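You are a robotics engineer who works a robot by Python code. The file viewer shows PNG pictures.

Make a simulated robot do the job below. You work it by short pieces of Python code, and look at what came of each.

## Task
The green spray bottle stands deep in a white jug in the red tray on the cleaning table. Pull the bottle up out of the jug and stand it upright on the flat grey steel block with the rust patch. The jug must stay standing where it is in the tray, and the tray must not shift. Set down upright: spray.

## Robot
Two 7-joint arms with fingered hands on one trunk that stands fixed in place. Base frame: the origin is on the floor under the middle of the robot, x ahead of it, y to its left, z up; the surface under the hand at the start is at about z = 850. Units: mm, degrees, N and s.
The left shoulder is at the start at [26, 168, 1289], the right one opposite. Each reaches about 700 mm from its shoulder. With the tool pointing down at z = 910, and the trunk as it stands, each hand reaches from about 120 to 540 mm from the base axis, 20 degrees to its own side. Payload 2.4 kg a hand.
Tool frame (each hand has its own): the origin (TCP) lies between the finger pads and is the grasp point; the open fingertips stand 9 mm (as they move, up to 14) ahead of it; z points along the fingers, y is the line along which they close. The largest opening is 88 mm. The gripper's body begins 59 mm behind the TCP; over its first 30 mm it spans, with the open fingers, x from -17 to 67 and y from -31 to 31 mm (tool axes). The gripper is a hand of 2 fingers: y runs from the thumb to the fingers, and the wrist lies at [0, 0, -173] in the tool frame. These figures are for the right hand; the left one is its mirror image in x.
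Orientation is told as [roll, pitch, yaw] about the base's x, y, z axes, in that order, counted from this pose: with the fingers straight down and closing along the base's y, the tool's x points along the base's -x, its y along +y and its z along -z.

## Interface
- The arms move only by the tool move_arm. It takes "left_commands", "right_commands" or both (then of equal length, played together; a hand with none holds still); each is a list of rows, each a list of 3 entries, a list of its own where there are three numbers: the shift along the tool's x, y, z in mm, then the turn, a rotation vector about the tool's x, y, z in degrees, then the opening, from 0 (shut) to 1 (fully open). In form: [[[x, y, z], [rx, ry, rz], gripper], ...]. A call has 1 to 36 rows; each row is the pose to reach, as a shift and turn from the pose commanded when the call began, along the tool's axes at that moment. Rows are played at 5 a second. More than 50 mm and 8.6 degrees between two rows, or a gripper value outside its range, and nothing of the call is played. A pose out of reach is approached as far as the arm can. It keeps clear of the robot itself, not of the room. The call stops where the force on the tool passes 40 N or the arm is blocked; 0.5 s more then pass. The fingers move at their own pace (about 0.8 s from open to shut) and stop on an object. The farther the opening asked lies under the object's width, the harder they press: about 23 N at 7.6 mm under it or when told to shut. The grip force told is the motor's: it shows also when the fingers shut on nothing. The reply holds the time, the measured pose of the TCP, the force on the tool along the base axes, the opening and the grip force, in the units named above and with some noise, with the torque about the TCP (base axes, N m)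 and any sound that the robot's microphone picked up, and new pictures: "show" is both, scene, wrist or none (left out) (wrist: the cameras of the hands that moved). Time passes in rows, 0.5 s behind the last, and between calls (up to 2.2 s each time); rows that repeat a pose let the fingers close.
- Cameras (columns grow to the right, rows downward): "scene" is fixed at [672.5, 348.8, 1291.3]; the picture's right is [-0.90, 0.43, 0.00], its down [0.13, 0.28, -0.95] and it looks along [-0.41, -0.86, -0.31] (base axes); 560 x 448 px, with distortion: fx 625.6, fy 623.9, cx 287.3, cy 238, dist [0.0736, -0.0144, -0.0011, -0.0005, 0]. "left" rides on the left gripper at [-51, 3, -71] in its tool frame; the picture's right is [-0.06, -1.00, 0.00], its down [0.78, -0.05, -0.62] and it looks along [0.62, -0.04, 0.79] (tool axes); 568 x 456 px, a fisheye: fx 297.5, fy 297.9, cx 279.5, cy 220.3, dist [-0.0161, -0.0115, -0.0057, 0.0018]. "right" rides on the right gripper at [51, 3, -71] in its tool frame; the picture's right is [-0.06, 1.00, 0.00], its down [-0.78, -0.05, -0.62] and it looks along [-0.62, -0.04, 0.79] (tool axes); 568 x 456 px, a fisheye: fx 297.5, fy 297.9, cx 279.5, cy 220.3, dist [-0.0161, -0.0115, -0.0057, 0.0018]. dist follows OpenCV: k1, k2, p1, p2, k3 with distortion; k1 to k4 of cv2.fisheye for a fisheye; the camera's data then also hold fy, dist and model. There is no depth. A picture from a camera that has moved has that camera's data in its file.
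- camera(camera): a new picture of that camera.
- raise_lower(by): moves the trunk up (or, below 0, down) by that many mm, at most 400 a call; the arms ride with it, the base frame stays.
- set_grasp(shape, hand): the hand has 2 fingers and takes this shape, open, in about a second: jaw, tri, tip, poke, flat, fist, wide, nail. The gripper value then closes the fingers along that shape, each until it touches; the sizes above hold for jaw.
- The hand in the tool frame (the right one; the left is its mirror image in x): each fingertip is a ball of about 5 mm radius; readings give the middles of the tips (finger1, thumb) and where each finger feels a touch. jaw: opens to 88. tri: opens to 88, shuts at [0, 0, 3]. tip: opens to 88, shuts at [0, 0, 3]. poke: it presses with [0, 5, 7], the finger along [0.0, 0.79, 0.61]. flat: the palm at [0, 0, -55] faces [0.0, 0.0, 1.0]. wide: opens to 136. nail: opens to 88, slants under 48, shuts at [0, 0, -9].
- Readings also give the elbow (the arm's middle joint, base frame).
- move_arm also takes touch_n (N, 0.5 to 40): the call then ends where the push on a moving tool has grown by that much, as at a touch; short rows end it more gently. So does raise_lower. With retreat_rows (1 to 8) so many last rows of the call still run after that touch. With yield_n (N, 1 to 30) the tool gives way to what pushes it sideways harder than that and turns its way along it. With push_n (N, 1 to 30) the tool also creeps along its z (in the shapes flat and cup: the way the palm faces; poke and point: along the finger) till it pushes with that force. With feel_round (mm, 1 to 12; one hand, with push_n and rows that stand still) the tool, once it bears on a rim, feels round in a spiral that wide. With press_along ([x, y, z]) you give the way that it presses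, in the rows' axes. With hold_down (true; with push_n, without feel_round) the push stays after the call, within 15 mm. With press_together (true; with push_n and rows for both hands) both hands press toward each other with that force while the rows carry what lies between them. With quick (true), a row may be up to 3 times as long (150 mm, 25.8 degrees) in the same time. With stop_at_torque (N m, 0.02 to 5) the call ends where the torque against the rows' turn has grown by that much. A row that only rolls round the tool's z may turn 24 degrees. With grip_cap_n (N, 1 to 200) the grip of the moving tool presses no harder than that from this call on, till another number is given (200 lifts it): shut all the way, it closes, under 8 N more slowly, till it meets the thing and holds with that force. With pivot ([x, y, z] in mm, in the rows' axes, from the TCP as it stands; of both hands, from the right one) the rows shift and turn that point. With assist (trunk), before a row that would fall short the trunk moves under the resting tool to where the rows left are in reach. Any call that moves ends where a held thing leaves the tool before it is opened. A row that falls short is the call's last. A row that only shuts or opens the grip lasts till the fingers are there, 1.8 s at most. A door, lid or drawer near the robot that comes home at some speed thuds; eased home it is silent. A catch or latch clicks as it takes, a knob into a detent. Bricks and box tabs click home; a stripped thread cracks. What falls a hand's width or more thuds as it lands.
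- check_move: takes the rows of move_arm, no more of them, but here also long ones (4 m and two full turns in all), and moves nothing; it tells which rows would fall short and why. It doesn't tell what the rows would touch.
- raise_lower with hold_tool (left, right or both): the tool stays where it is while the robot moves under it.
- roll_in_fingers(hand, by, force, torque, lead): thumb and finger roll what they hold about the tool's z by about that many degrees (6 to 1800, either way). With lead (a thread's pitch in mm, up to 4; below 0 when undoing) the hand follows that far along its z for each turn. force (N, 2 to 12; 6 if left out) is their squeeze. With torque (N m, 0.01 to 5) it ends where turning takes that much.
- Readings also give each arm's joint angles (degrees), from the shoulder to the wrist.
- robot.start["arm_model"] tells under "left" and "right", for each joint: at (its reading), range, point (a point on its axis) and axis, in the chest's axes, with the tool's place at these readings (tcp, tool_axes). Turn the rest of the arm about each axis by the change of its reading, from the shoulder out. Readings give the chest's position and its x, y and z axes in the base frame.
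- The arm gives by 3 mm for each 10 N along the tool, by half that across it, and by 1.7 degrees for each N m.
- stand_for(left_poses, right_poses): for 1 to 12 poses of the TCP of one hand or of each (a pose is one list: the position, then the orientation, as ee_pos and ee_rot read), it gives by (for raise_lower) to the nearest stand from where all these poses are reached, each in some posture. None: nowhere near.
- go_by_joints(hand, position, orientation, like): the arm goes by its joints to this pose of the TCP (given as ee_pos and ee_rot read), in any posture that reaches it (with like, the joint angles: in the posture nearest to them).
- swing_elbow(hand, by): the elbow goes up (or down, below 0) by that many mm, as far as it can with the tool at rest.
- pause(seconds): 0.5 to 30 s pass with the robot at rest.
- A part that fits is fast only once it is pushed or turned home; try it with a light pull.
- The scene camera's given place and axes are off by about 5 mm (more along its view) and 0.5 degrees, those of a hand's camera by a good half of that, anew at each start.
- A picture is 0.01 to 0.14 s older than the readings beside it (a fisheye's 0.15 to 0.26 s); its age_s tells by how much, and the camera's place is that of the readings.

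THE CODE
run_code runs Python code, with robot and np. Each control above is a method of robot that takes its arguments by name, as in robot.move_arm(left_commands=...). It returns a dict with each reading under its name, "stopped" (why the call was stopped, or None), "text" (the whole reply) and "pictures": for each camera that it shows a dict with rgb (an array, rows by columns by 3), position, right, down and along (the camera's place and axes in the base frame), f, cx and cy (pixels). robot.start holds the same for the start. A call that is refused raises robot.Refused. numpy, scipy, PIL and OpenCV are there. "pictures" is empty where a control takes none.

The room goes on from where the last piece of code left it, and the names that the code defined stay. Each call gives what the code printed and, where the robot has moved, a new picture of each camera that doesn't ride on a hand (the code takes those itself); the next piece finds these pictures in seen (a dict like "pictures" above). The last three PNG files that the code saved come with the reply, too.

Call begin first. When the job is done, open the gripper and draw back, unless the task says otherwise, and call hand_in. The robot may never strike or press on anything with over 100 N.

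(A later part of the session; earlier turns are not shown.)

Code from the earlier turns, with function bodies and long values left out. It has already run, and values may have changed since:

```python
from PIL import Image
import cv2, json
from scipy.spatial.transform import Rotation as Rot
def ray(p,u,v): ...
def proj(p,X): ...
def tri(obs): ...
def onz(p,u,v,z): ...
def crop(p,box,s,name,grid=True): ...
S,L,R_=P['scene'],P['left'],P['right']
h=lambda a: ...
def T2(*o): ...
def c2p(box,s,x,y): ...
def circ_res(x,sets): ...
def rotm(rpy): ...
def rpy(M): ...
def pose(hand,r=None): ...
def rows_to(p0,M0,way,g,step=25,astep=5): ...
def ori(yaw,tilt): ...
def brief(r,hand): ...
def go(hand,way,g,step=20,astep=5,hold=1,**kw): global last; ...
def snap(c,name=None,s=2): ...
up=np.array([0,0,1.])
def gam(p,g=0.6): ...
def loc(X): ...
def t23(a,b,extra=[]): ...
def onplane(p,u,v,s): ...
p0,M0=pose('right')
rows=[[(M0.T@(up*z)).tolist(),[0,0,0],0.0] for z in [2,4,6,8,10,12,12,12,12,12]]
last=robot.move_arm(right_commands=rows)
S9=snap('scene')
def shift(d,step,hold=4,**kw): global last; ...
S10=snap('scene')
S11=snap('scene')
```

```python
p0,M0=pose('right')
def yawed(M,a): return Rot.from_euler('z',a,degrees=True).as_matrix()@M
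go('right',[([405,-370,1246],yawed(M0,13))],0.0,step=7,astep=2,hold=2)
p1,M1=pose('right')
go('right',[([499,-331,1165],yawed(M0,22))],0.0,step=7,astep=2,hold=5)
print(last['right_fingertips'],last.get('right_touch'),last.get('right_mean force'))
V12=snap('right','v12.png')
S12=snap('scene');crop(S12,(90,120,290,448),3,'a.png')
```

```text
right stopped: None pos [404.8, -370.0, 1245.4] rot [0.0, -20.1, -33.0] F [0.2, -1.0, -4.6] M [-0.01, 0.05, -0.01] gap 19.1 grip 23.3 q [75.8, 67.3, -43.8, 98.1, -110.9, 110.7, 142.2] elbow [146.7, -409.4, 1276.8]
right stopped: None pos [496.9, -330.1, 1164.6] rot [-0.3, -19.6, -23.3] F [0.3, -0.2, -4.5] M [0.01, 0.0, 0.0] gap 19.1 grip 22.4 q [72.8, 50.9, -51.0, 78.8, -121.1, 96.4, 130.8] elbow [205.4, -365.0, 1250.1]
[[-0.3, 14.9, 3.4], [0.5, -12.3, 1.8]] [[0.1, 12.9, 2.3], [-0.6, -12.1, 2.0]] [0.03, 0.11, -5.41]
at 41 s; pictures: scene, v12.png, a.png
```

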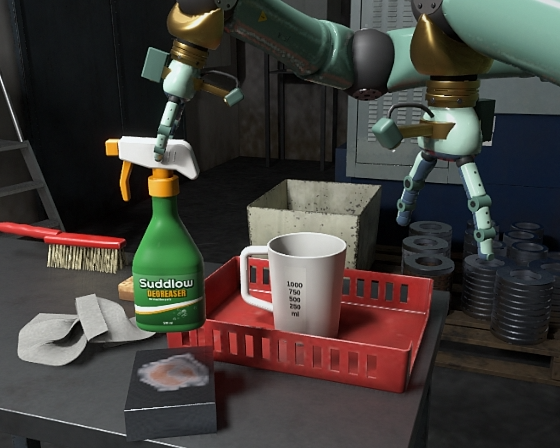

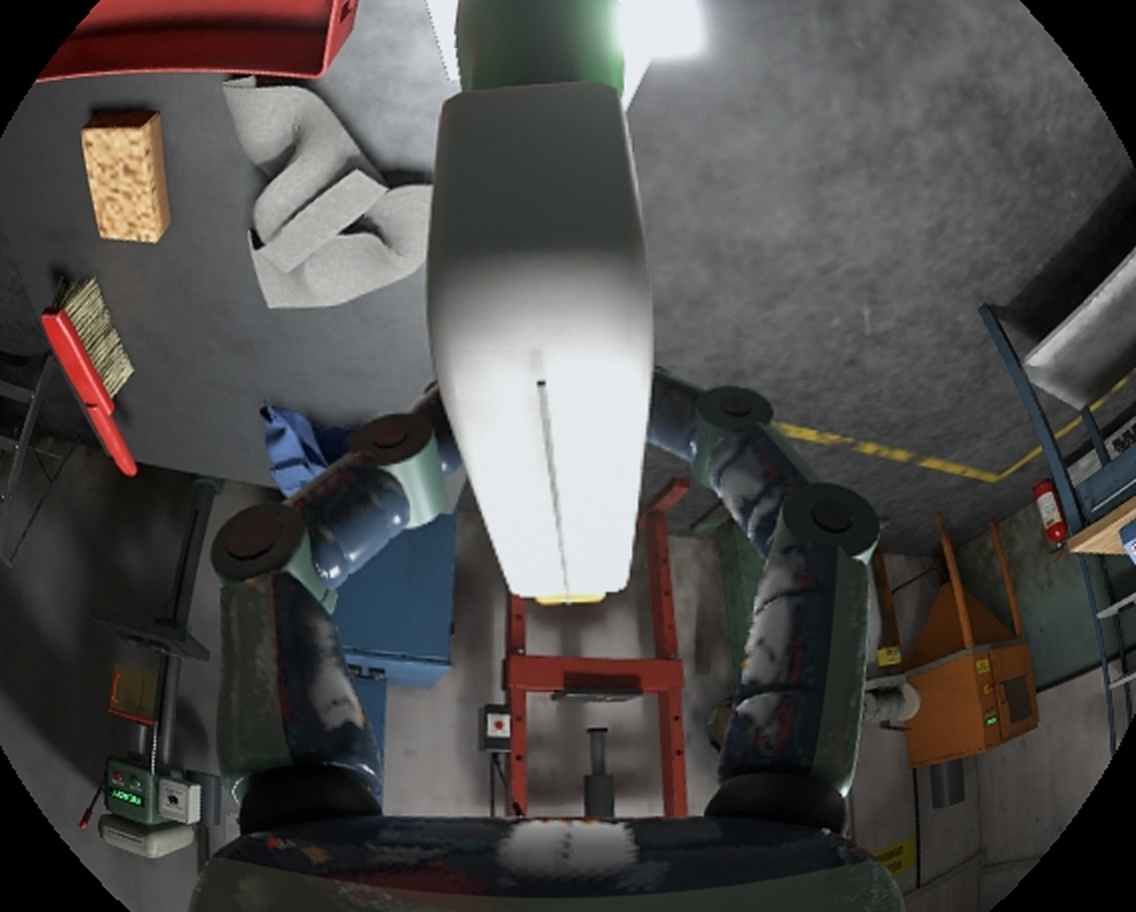

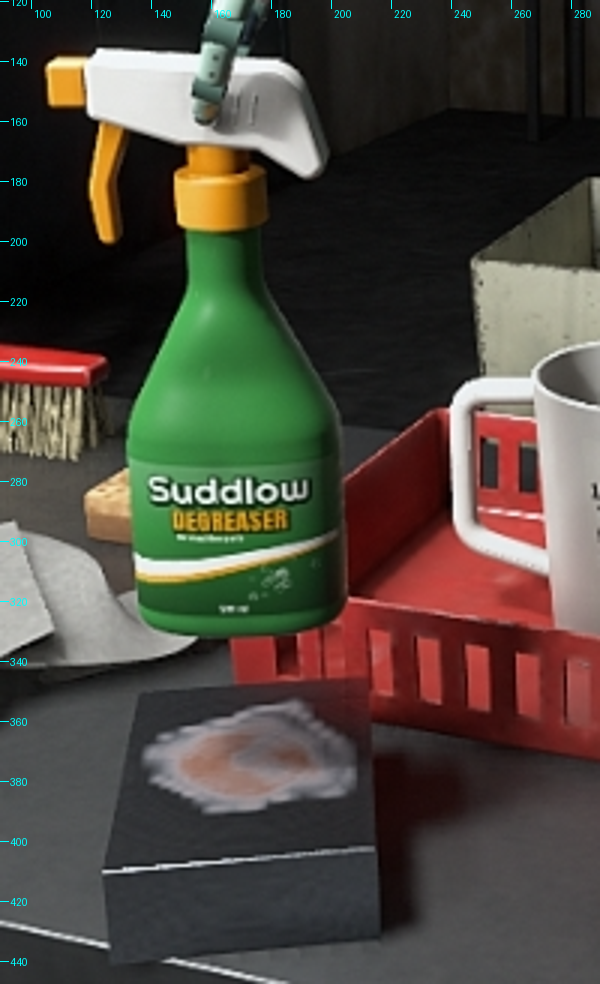

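```python
p0,M0=pose('right')
bb=(90,120,290,448)
cs=np.array([onz(S,h(u),h(v),890) for u,v in [(274,702),(427,693),(430,805),(249,822)]]);print(cs,cs.mean(0))
fw2=np.array([np.cos(np.radians(-23.3)),np.sin(np.radians(-23.3)),0]);sd2=np.array([-fw2[1],fw2[0],0])
def onpl(p,u,v,P0,n):
    o,d=ray(p,u,v);return o+d*((P0-o)@n)/(d@n)
for n,a,b in [('collar',(175,200),(268,198)),('neck',(188,255),(260,253)),('body top',(128,450),(343,440)),('body low',(137,605),(348,597))]:
    A=onpl(S12,*c2p(bb,3,*a),p0,sd2);Bq=onpl(S12,*c2p(bb,3,*b),p0,sd2)
    print(n,((A+Bq)/2).round(1),np.linalg.norm(A-Bq).round(1))
print('bottom front',onpl(S12,*c2p(bb,3,235,635),p0+24*sd2,sd2))
L12=snap('left','l.png')
crop(gam(L12),(420,0,568,150),6,'a.png')
```

```text
[[ 528.7 -409.7  890. ]
 [ 433.8 -377.   890. ]
 [ 476.7 -248.7  890. ]
 [ 572.3 -277.4  890. ]] [ 502.875 -328.2    890.   ]
collar [ 499.4 -331.2 1128.1] 34.4
neck [ 499.7 -331.3 1106.8] 26.9
body top [ 499.9 -331.4 1029.5] 83.1
body low [ 500.8 -331.8  962.4] 83.8
bottom front [ 510.26854089 -309.7263188   959.31840309]
at 41 s; pictures: l.png, a.png
```

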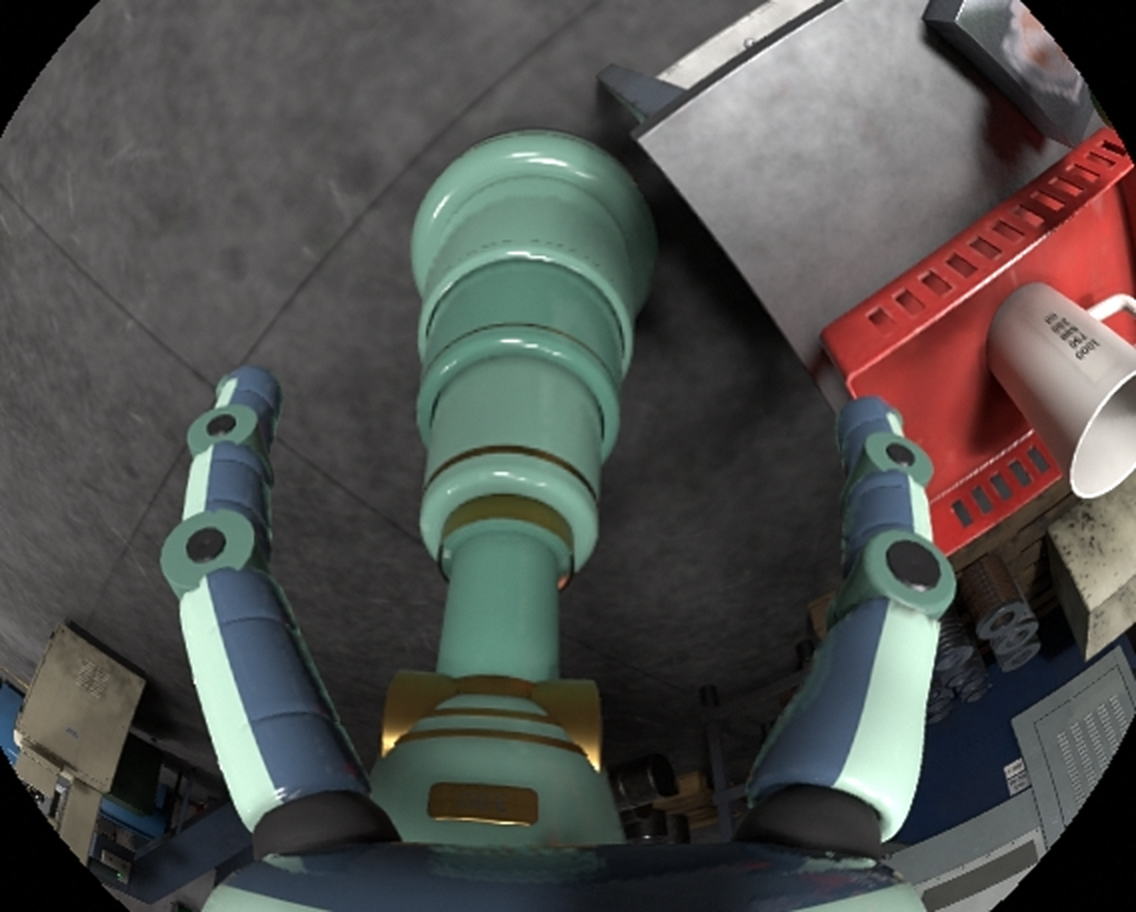

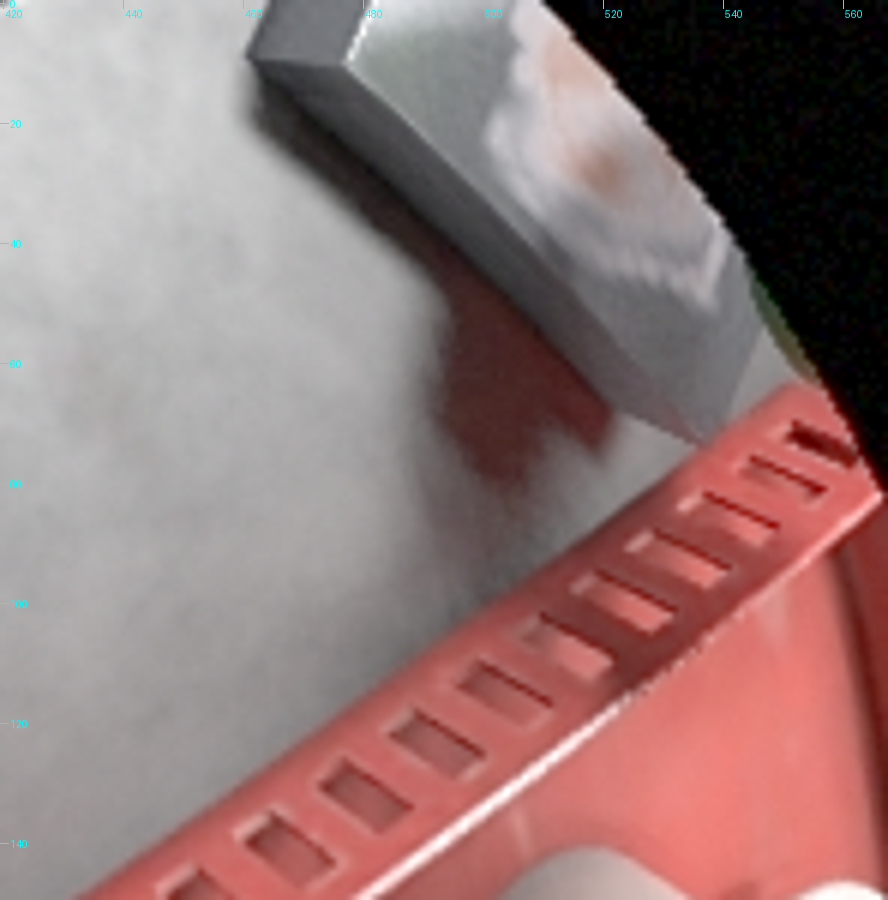

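```python
shift([1.5,2,-50],5,touch_n=3)
S13=snap('scene');crop(S13,(110,300,240,448),5,'a.png')
if last['stopped'] is None:
    shift([0,0,-28],1,hold=2,touch_n=2.5)
    last=robot.pause(seconds=1.0);print(last['text'])
S14=snap('scene');crop(S14,(90,170,260,448),4,'b.png')
V14=snap('right','v14.png')
```

```text
right stopped: None pos [498.6, -329.5, 1113.6] rot [-0.3, -19.6, -23.3] F [-0.7, 0.4, -5.7] M [0.01, 0.0, -0.01] gap 19.1 grip 23.0 q [66.5, 51.0, -52.1, 79.1, -122.9, 89.7, 132.2] elbow [204.0, -363.3, 1228.7]
[[-0.3, 14.9, 3.4], [0.5, -12.3, 1.8]] [[-0.5, 12.9, 3.0], [-0.2, -11.0, 0.9]] [0.01, 0.16, -5.27]
right stopped: stopped in row 16 (right hand): the force on the tool changed by as much as was asked; the commanded pose now lies on the row's line, as far along as the tool got pos [499.6, -329.5, 1101.7] rot [-0.3, -19.6, -23.3] F [-0.9, -0.2, -3.6] M [0.0, -0.03, 0.01] gap 19.2 grip 22.9 q [64.9, 50.9, -52.4, 78.6, -123.4, 87.7, 132.3] elbow [202.5, -363.5, 1224.8]
[[-0.3, 14.9, 3.4], [0.5, -12.3, 1.8]] [[-0.2, 13.2, 3.2], [0.1, -10.7, 1.6]] None
t: 49.3
left_ee_pos: [357.9, -27.2, 1136.6]
left_ee_rot: [0.1, 0.1, 0.0]
left_wrist_force: [-0.2, 0.1, 0.6]
left_mean force: [-0.17, -0.13, -0.05]
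left_moment: [0.0, 0.0, 0.01]
left_finger_gap: 87.9
left_gripper_force: 0.0
left_shape: jaw
left_fingertips: [[-0.1, 49.0, 3.2], [0.0, -50.5, 3.0]]
left_joint angles: [78.4, 13.8, -70.5, 99.1, -100.6, 107.8, -8.6]
left_elbow: [290.8, 205.5, 1238.5]
right_ee_pos: [499.9, -329.1, 1101.6]
right_ee_rot: [-0.3, -19.6, -23.3]
right_wrist_force: [-0.3, 0.1, -3.6]
right_mean force: [0.02, 0.11, -3.49]
right_moment: [-0.03, 0.05, 0.04]
right_finger_gap: 19.2
right_gripper_force: 23.1
right_shape: jaw
right_fingertips: [[-0.3, 14.9, 3.4], [0.5, -12.3, 1.8]]
right_touch: [[-0.4, 13.0, 2.0], [0.1, -10.7, 1.3]]
right_joint angles: [64.9, 50.8, -52.4, 78.5, -123.5, 87.7, 132.3]
right_elbow: [201.2, -363.0, 1220.6]
trunk travel left (down, up): [-521.0, 329.0]
chest position: [11.1, -2.0, 1293.1]
chest axes: [[0.9996, 0.0, -0.0289], [0.0, 1.0, 0.0015], [0.0289, -0.0015, 0.9996]]
at 49 s; pictures: scene, a.png, b.png, v14.png
```

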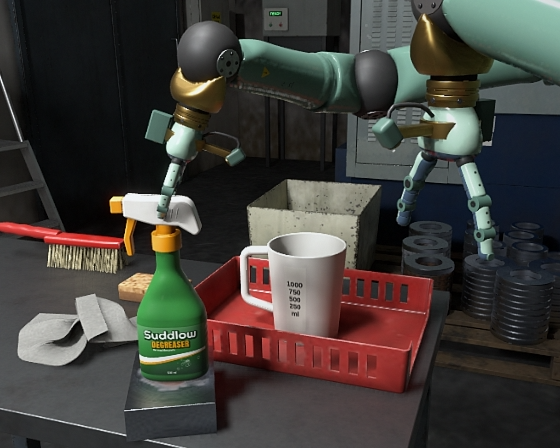

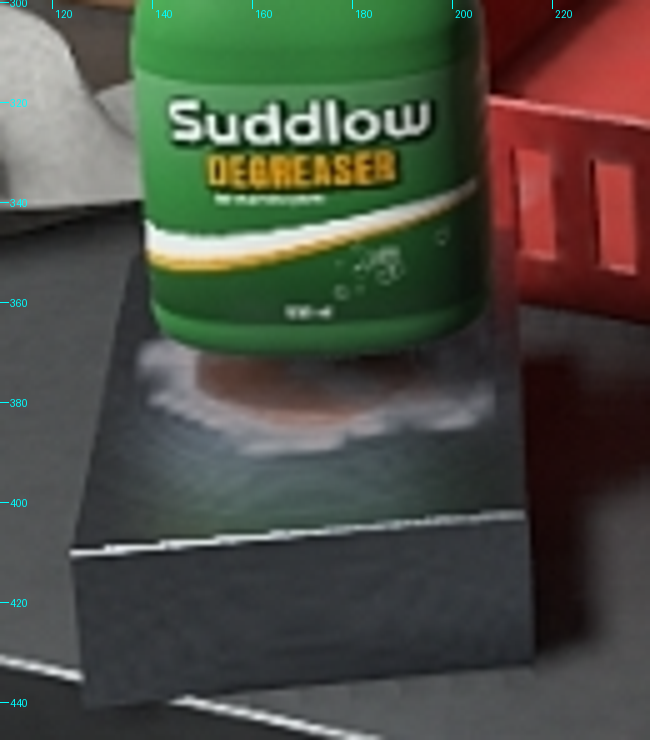

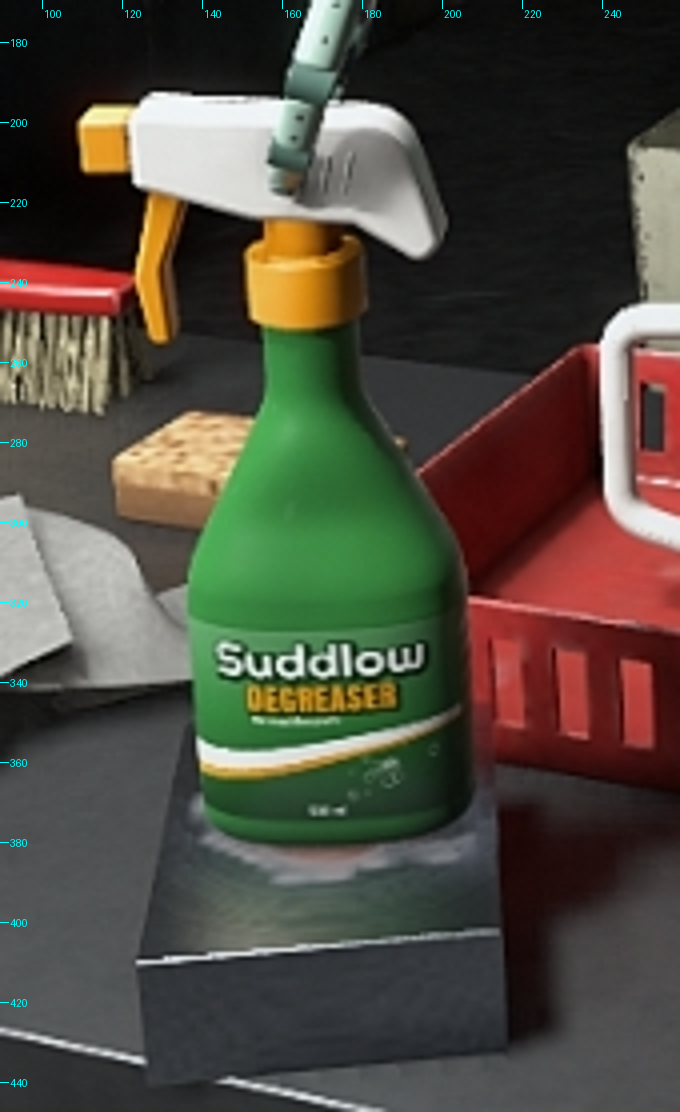

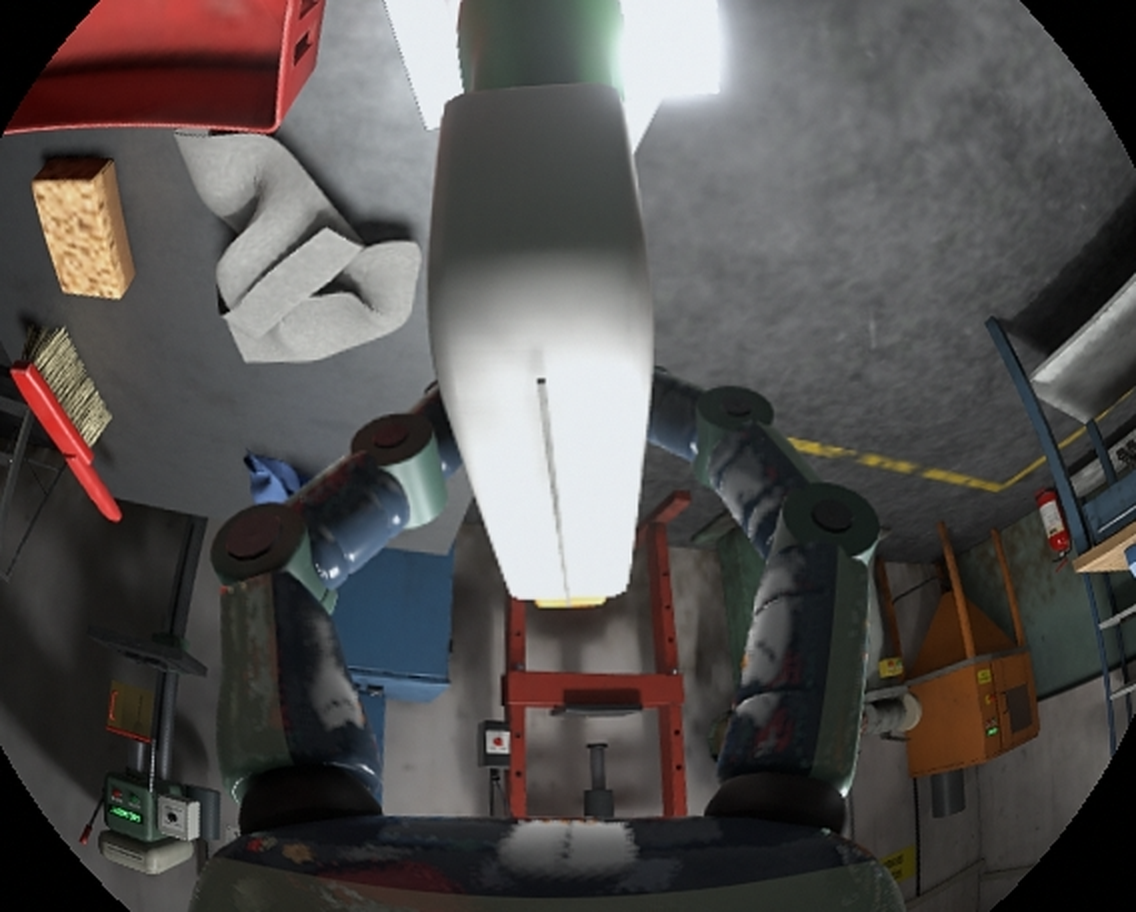

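```python
for i in range(5):
    shift([0,0,-0.7],1,hold=5)
    if last['right_mean force'][2]>-0.5: break
S15=snap('scene');crop(S15,(90,170,260,448),4,'b.png')
```

```text
right stopped: None pos [499.9, -329.1, 1101.5] rot [-0.3, -19.6, -23.3] F [-0.2, -1.0, -3.0] M [0.02, 0.02, 0.0] gap 19.2 grip 23.3 q [64.9, 50.8, -52.4, 78.5, -123.4, 87.7, 132.3] elbow [201.2, -363.0, 1220.6]
[[-0.3, 14.9, 3.4], [0.5, -12.3, 1.8]] [[0.6, 12.5, 3.0], [-0.3, -11.1, 1.8]] [0.14, -0.08, -2.94]
right stopped: None pos [499.8, -328.5, 1100.3] rot [-0.3, -19.6, -23.3] F [0.1, -0.8, -0.4] M [-0.02, 0.01, 0.03] gap 19.2 grip 23.0 q [64.9, 50.7, -52.5, 78.3, -123.5, 87.6, 132.3] elbow [200.8, -361.1, 1221.6]
[[-0.3, 14.9, 3.4], [0.5, -12.3, 1.8]] [[0.1, 13.2, 2.7], [0.4, -11.2, 2.0]] [-0.42, -0.4, -0.71]
right stopped: None pos [499.4, -328.9, 1100.2] rot [-0.3, -19.6, -23.3] F [-0.9, -1.1, -0.2] M [0.02, 0.01, 0.04] gap 19.5 grip 23.3 q [64.9, 50.7, -52.4, 78.4, -123.5, 87.6, 132.3] elbow [200.8, -361.1, 1221.6]
[[-0.3, 14.9, 3.4], [0.5, -12.3, 1.8]] [[-0.6, 12.8, 2.7], [-0.2, -11.4, 1.6]] [-0.12, -0.48, 0.3]
at 53 s; pictures: scene, b.png
```

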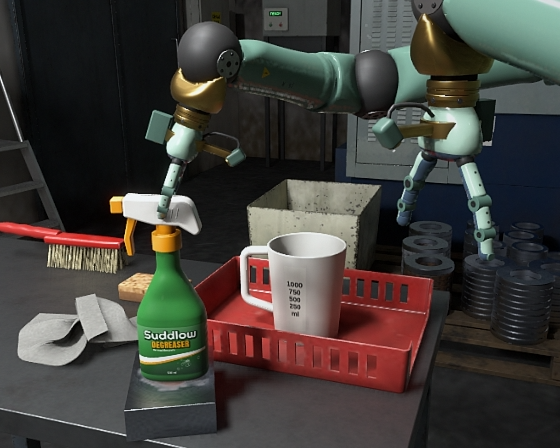

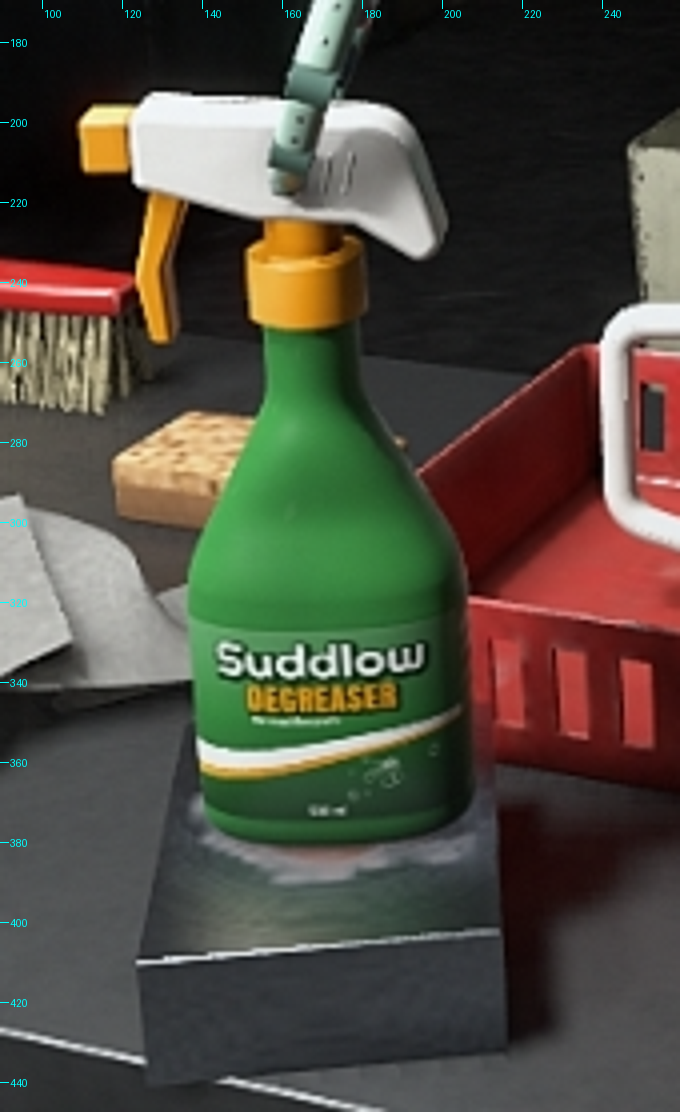

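```python
z=[[0,0,0],[0,0,0]]
last=robot.move_arm(right_commands=[z+[0.0]]*4,grip_cap_n=5);brief(last,'right')
last=robot.move_arm(right_commands=[z+[g] for g in [0.27,0.31,0.35,0.4,0.45,0.55,0.65,0.75,0.8,0.8,0.8]]);brief(last,'right');print(last['right_fingertips'],last.get('right_touch'))
V16=snap('right','v16.png')
S16=snap('scene');crop(S16,(90,170,260,448),4,'b.png')
```

```text
right stopped: None pos [499.3, -328.9, 1100.6] rot [-0.3, -19.6, -23.4] F [-0.5, -0.5, 1.3] M [-0.02, 0.02, 0.04] gap 19.0 grip 4.9 q [64.9, 50.7, -52.5, 78.3, -123.5, 87.6, 132.3] elbow [200.8, -361.1, 1221.6]
right stopped: None pos [498.3, -328.8, 1101.3] rot [-0.3, -19.6, -23.3] F [-0.4, -0.2, -0.4] M [0.0, 0.01, 0.01] gap 72.2 grip 0.0 q [65.0, 50.8, -52.4, 78.6, -123.4, 87.8, 132.3] elbow [202.5, -363.7, 1223.1]
[[0.0, 40.8, 4.7], [0.6, -40.3, 3.0]] None
at 59 s; pictures: scene, v16.png, b.png
```

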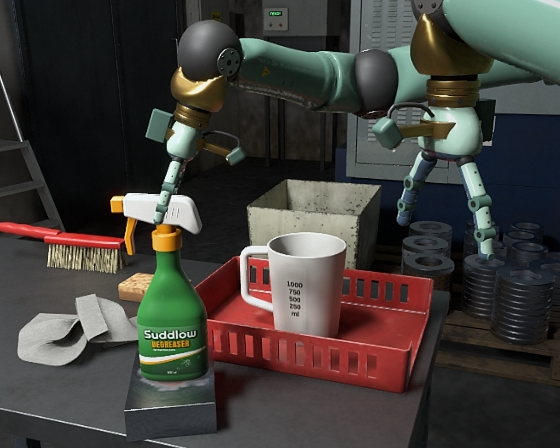

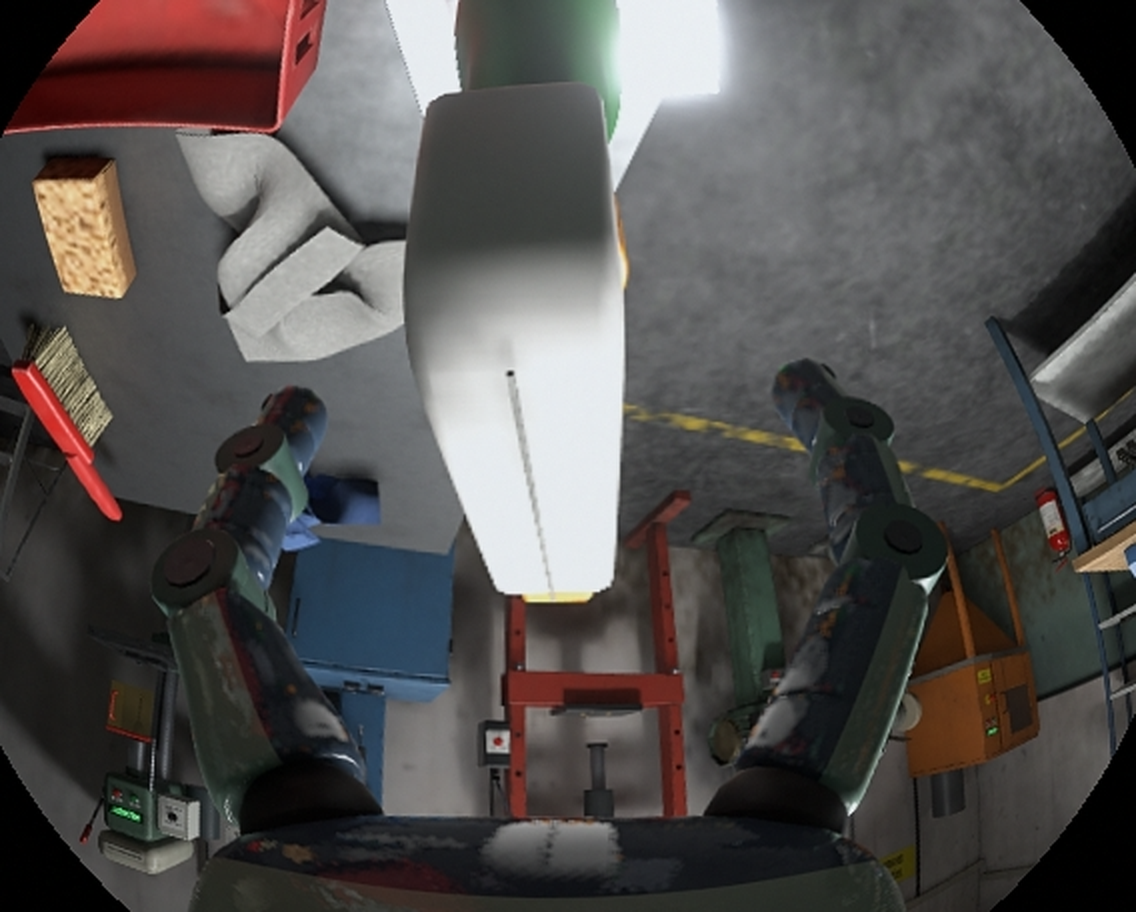

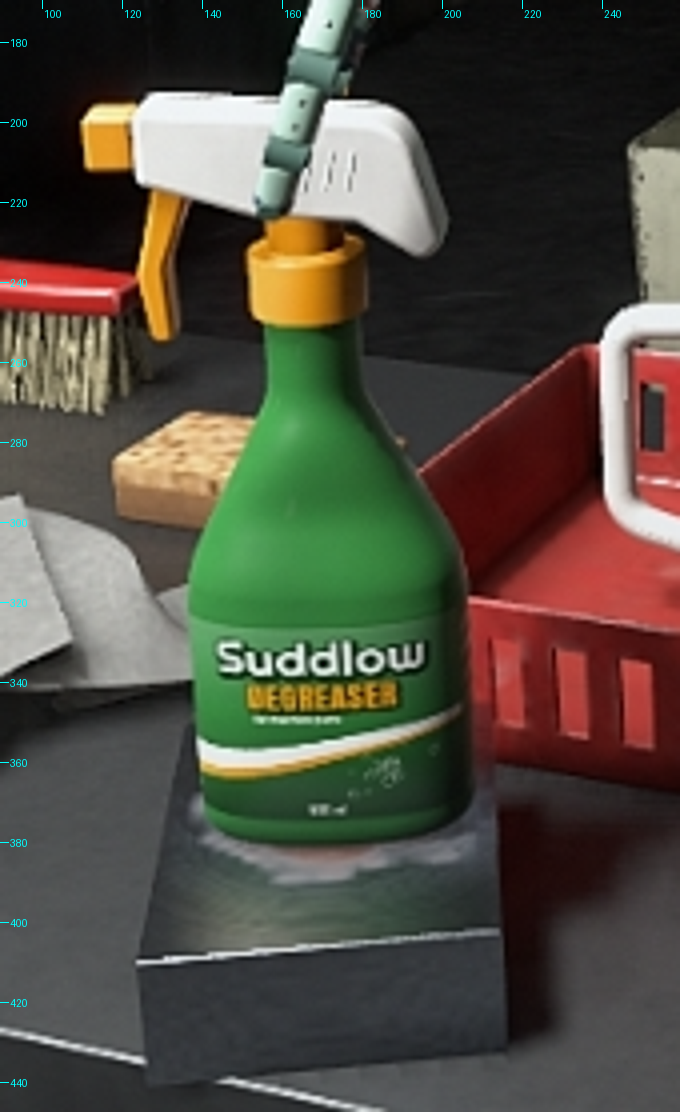

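```python
p0,M0=pose('right')
go('right',[(p0-70*M0[:,2],M0)],0.8,step=10,hold=1)
p0,M0=pose('right')
go('right',[([370,-300,1215],ori(-20,8))],1.0,step=15,astep=3,hold=2)
last=robot.pause(seconds=3)
V17=snap('right','v17.png')
S17=snap('scene')
a=S['rgb'].astype(float);b=S17['rgb'].astype(float)
for n,(x0,y0,x1,y1) in dict(jug=(238,258,345,335),tray_r=(350,330,420,395),tray_back=(350,265,437,310),block=(120,400,220,442),cloth=(15,295,125,368)).items():
    g=lambda im:cv2.cvtColor(im.astype(np.uint8),cv2.COLOR_RGB2GRAY)[y0:y1,x0:x1].astype(np.float32)
    print(n,np.round(cv2.phaseCorrelate(g(a),g(b),cv2.createHanningWindow((x1-x0,y1-y0),cv2.CV_32F))[0],2))
Image.fromarray(np.hstack([S['rgb'][160:,90:450],S17['rgb'][160:,90:450]])).resize((1440,576),Image.LANCZOS).save('a.png')
```

```text
right stopped: None pos [478.7, -319.3, 1163.6] rot [-0.3, -19.6, -23.3] F [-0.3, -0.4, -1.0] M [0.01, 0.01, -0.03] gap 72.2 grip 0.1 q [70.1, 53.7, -49.8, 87.1, -119.8, 98.2, 135.6] elbow [200.0, -373.4, 1243.2]
right stopped: None pos [369.8, -301.2, 1216.7] rot [0.3, -8.2, -20.1] F [0.5, -0.3, -0.2] M [-0.01, 0.04, 0.01] gap 87.0 grip 0.1 q [81.8, 68.6, -56.5, 107.5, -93.3, 109.6, 145.9] elbow [147.9, -409.2, 1283.0]
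jug [ 0.01 -0.04]
tray_r [0.13 0.05]
tray_back [0.02 0.47]
block [0.   0.51]
cloth [0.   0.51]
at 67 s; pictures: scene, v17.png, a.png
```

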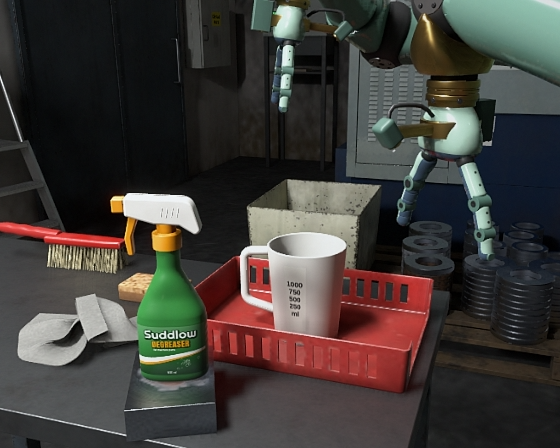

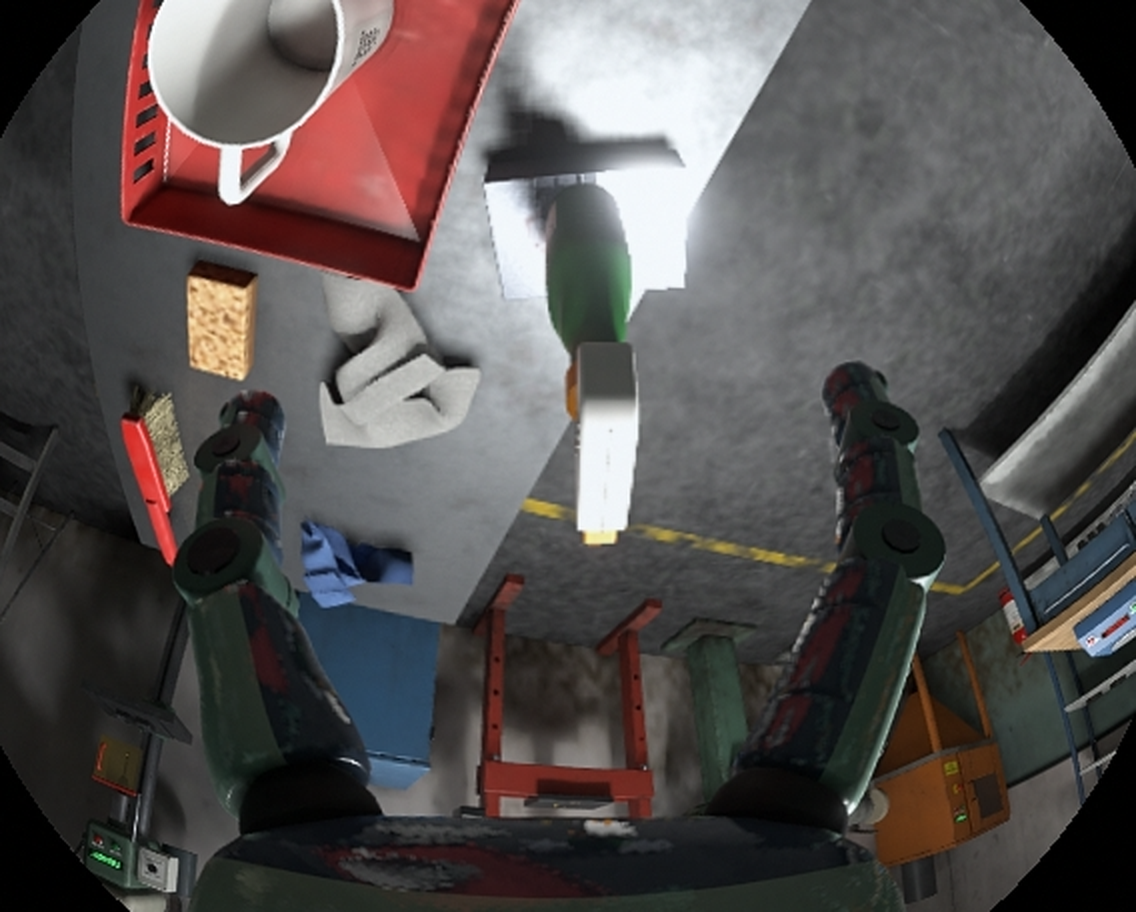

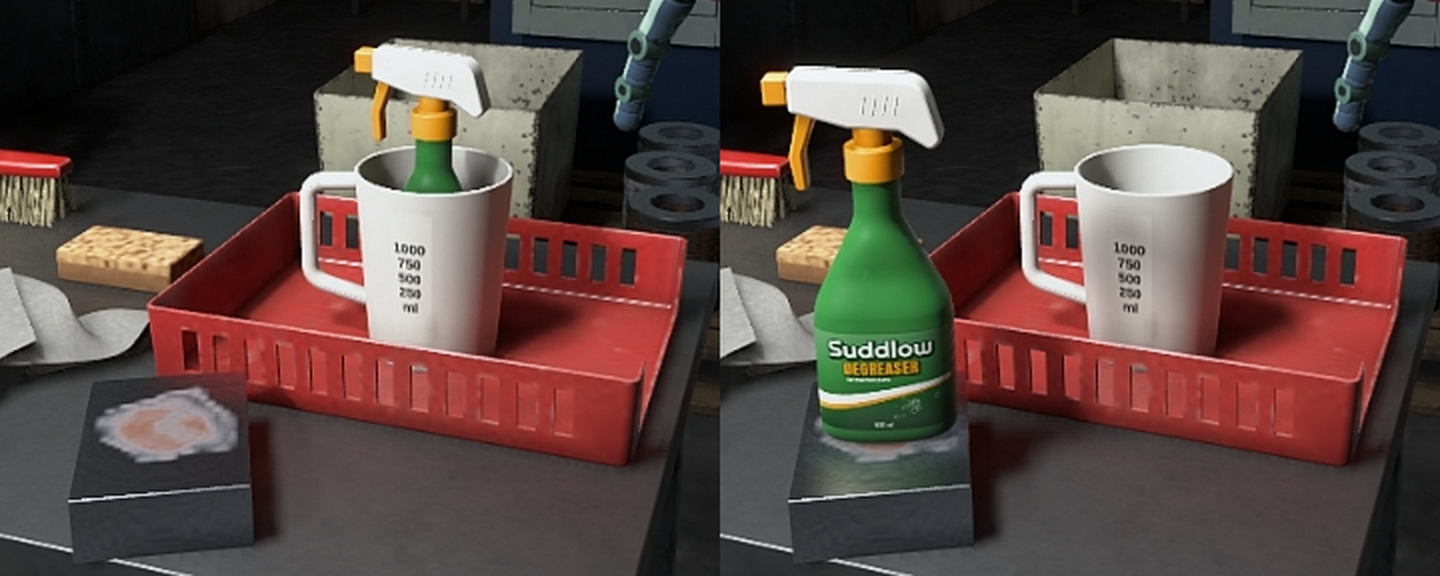

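Request:
hand_in()

```text
Handed in.
```

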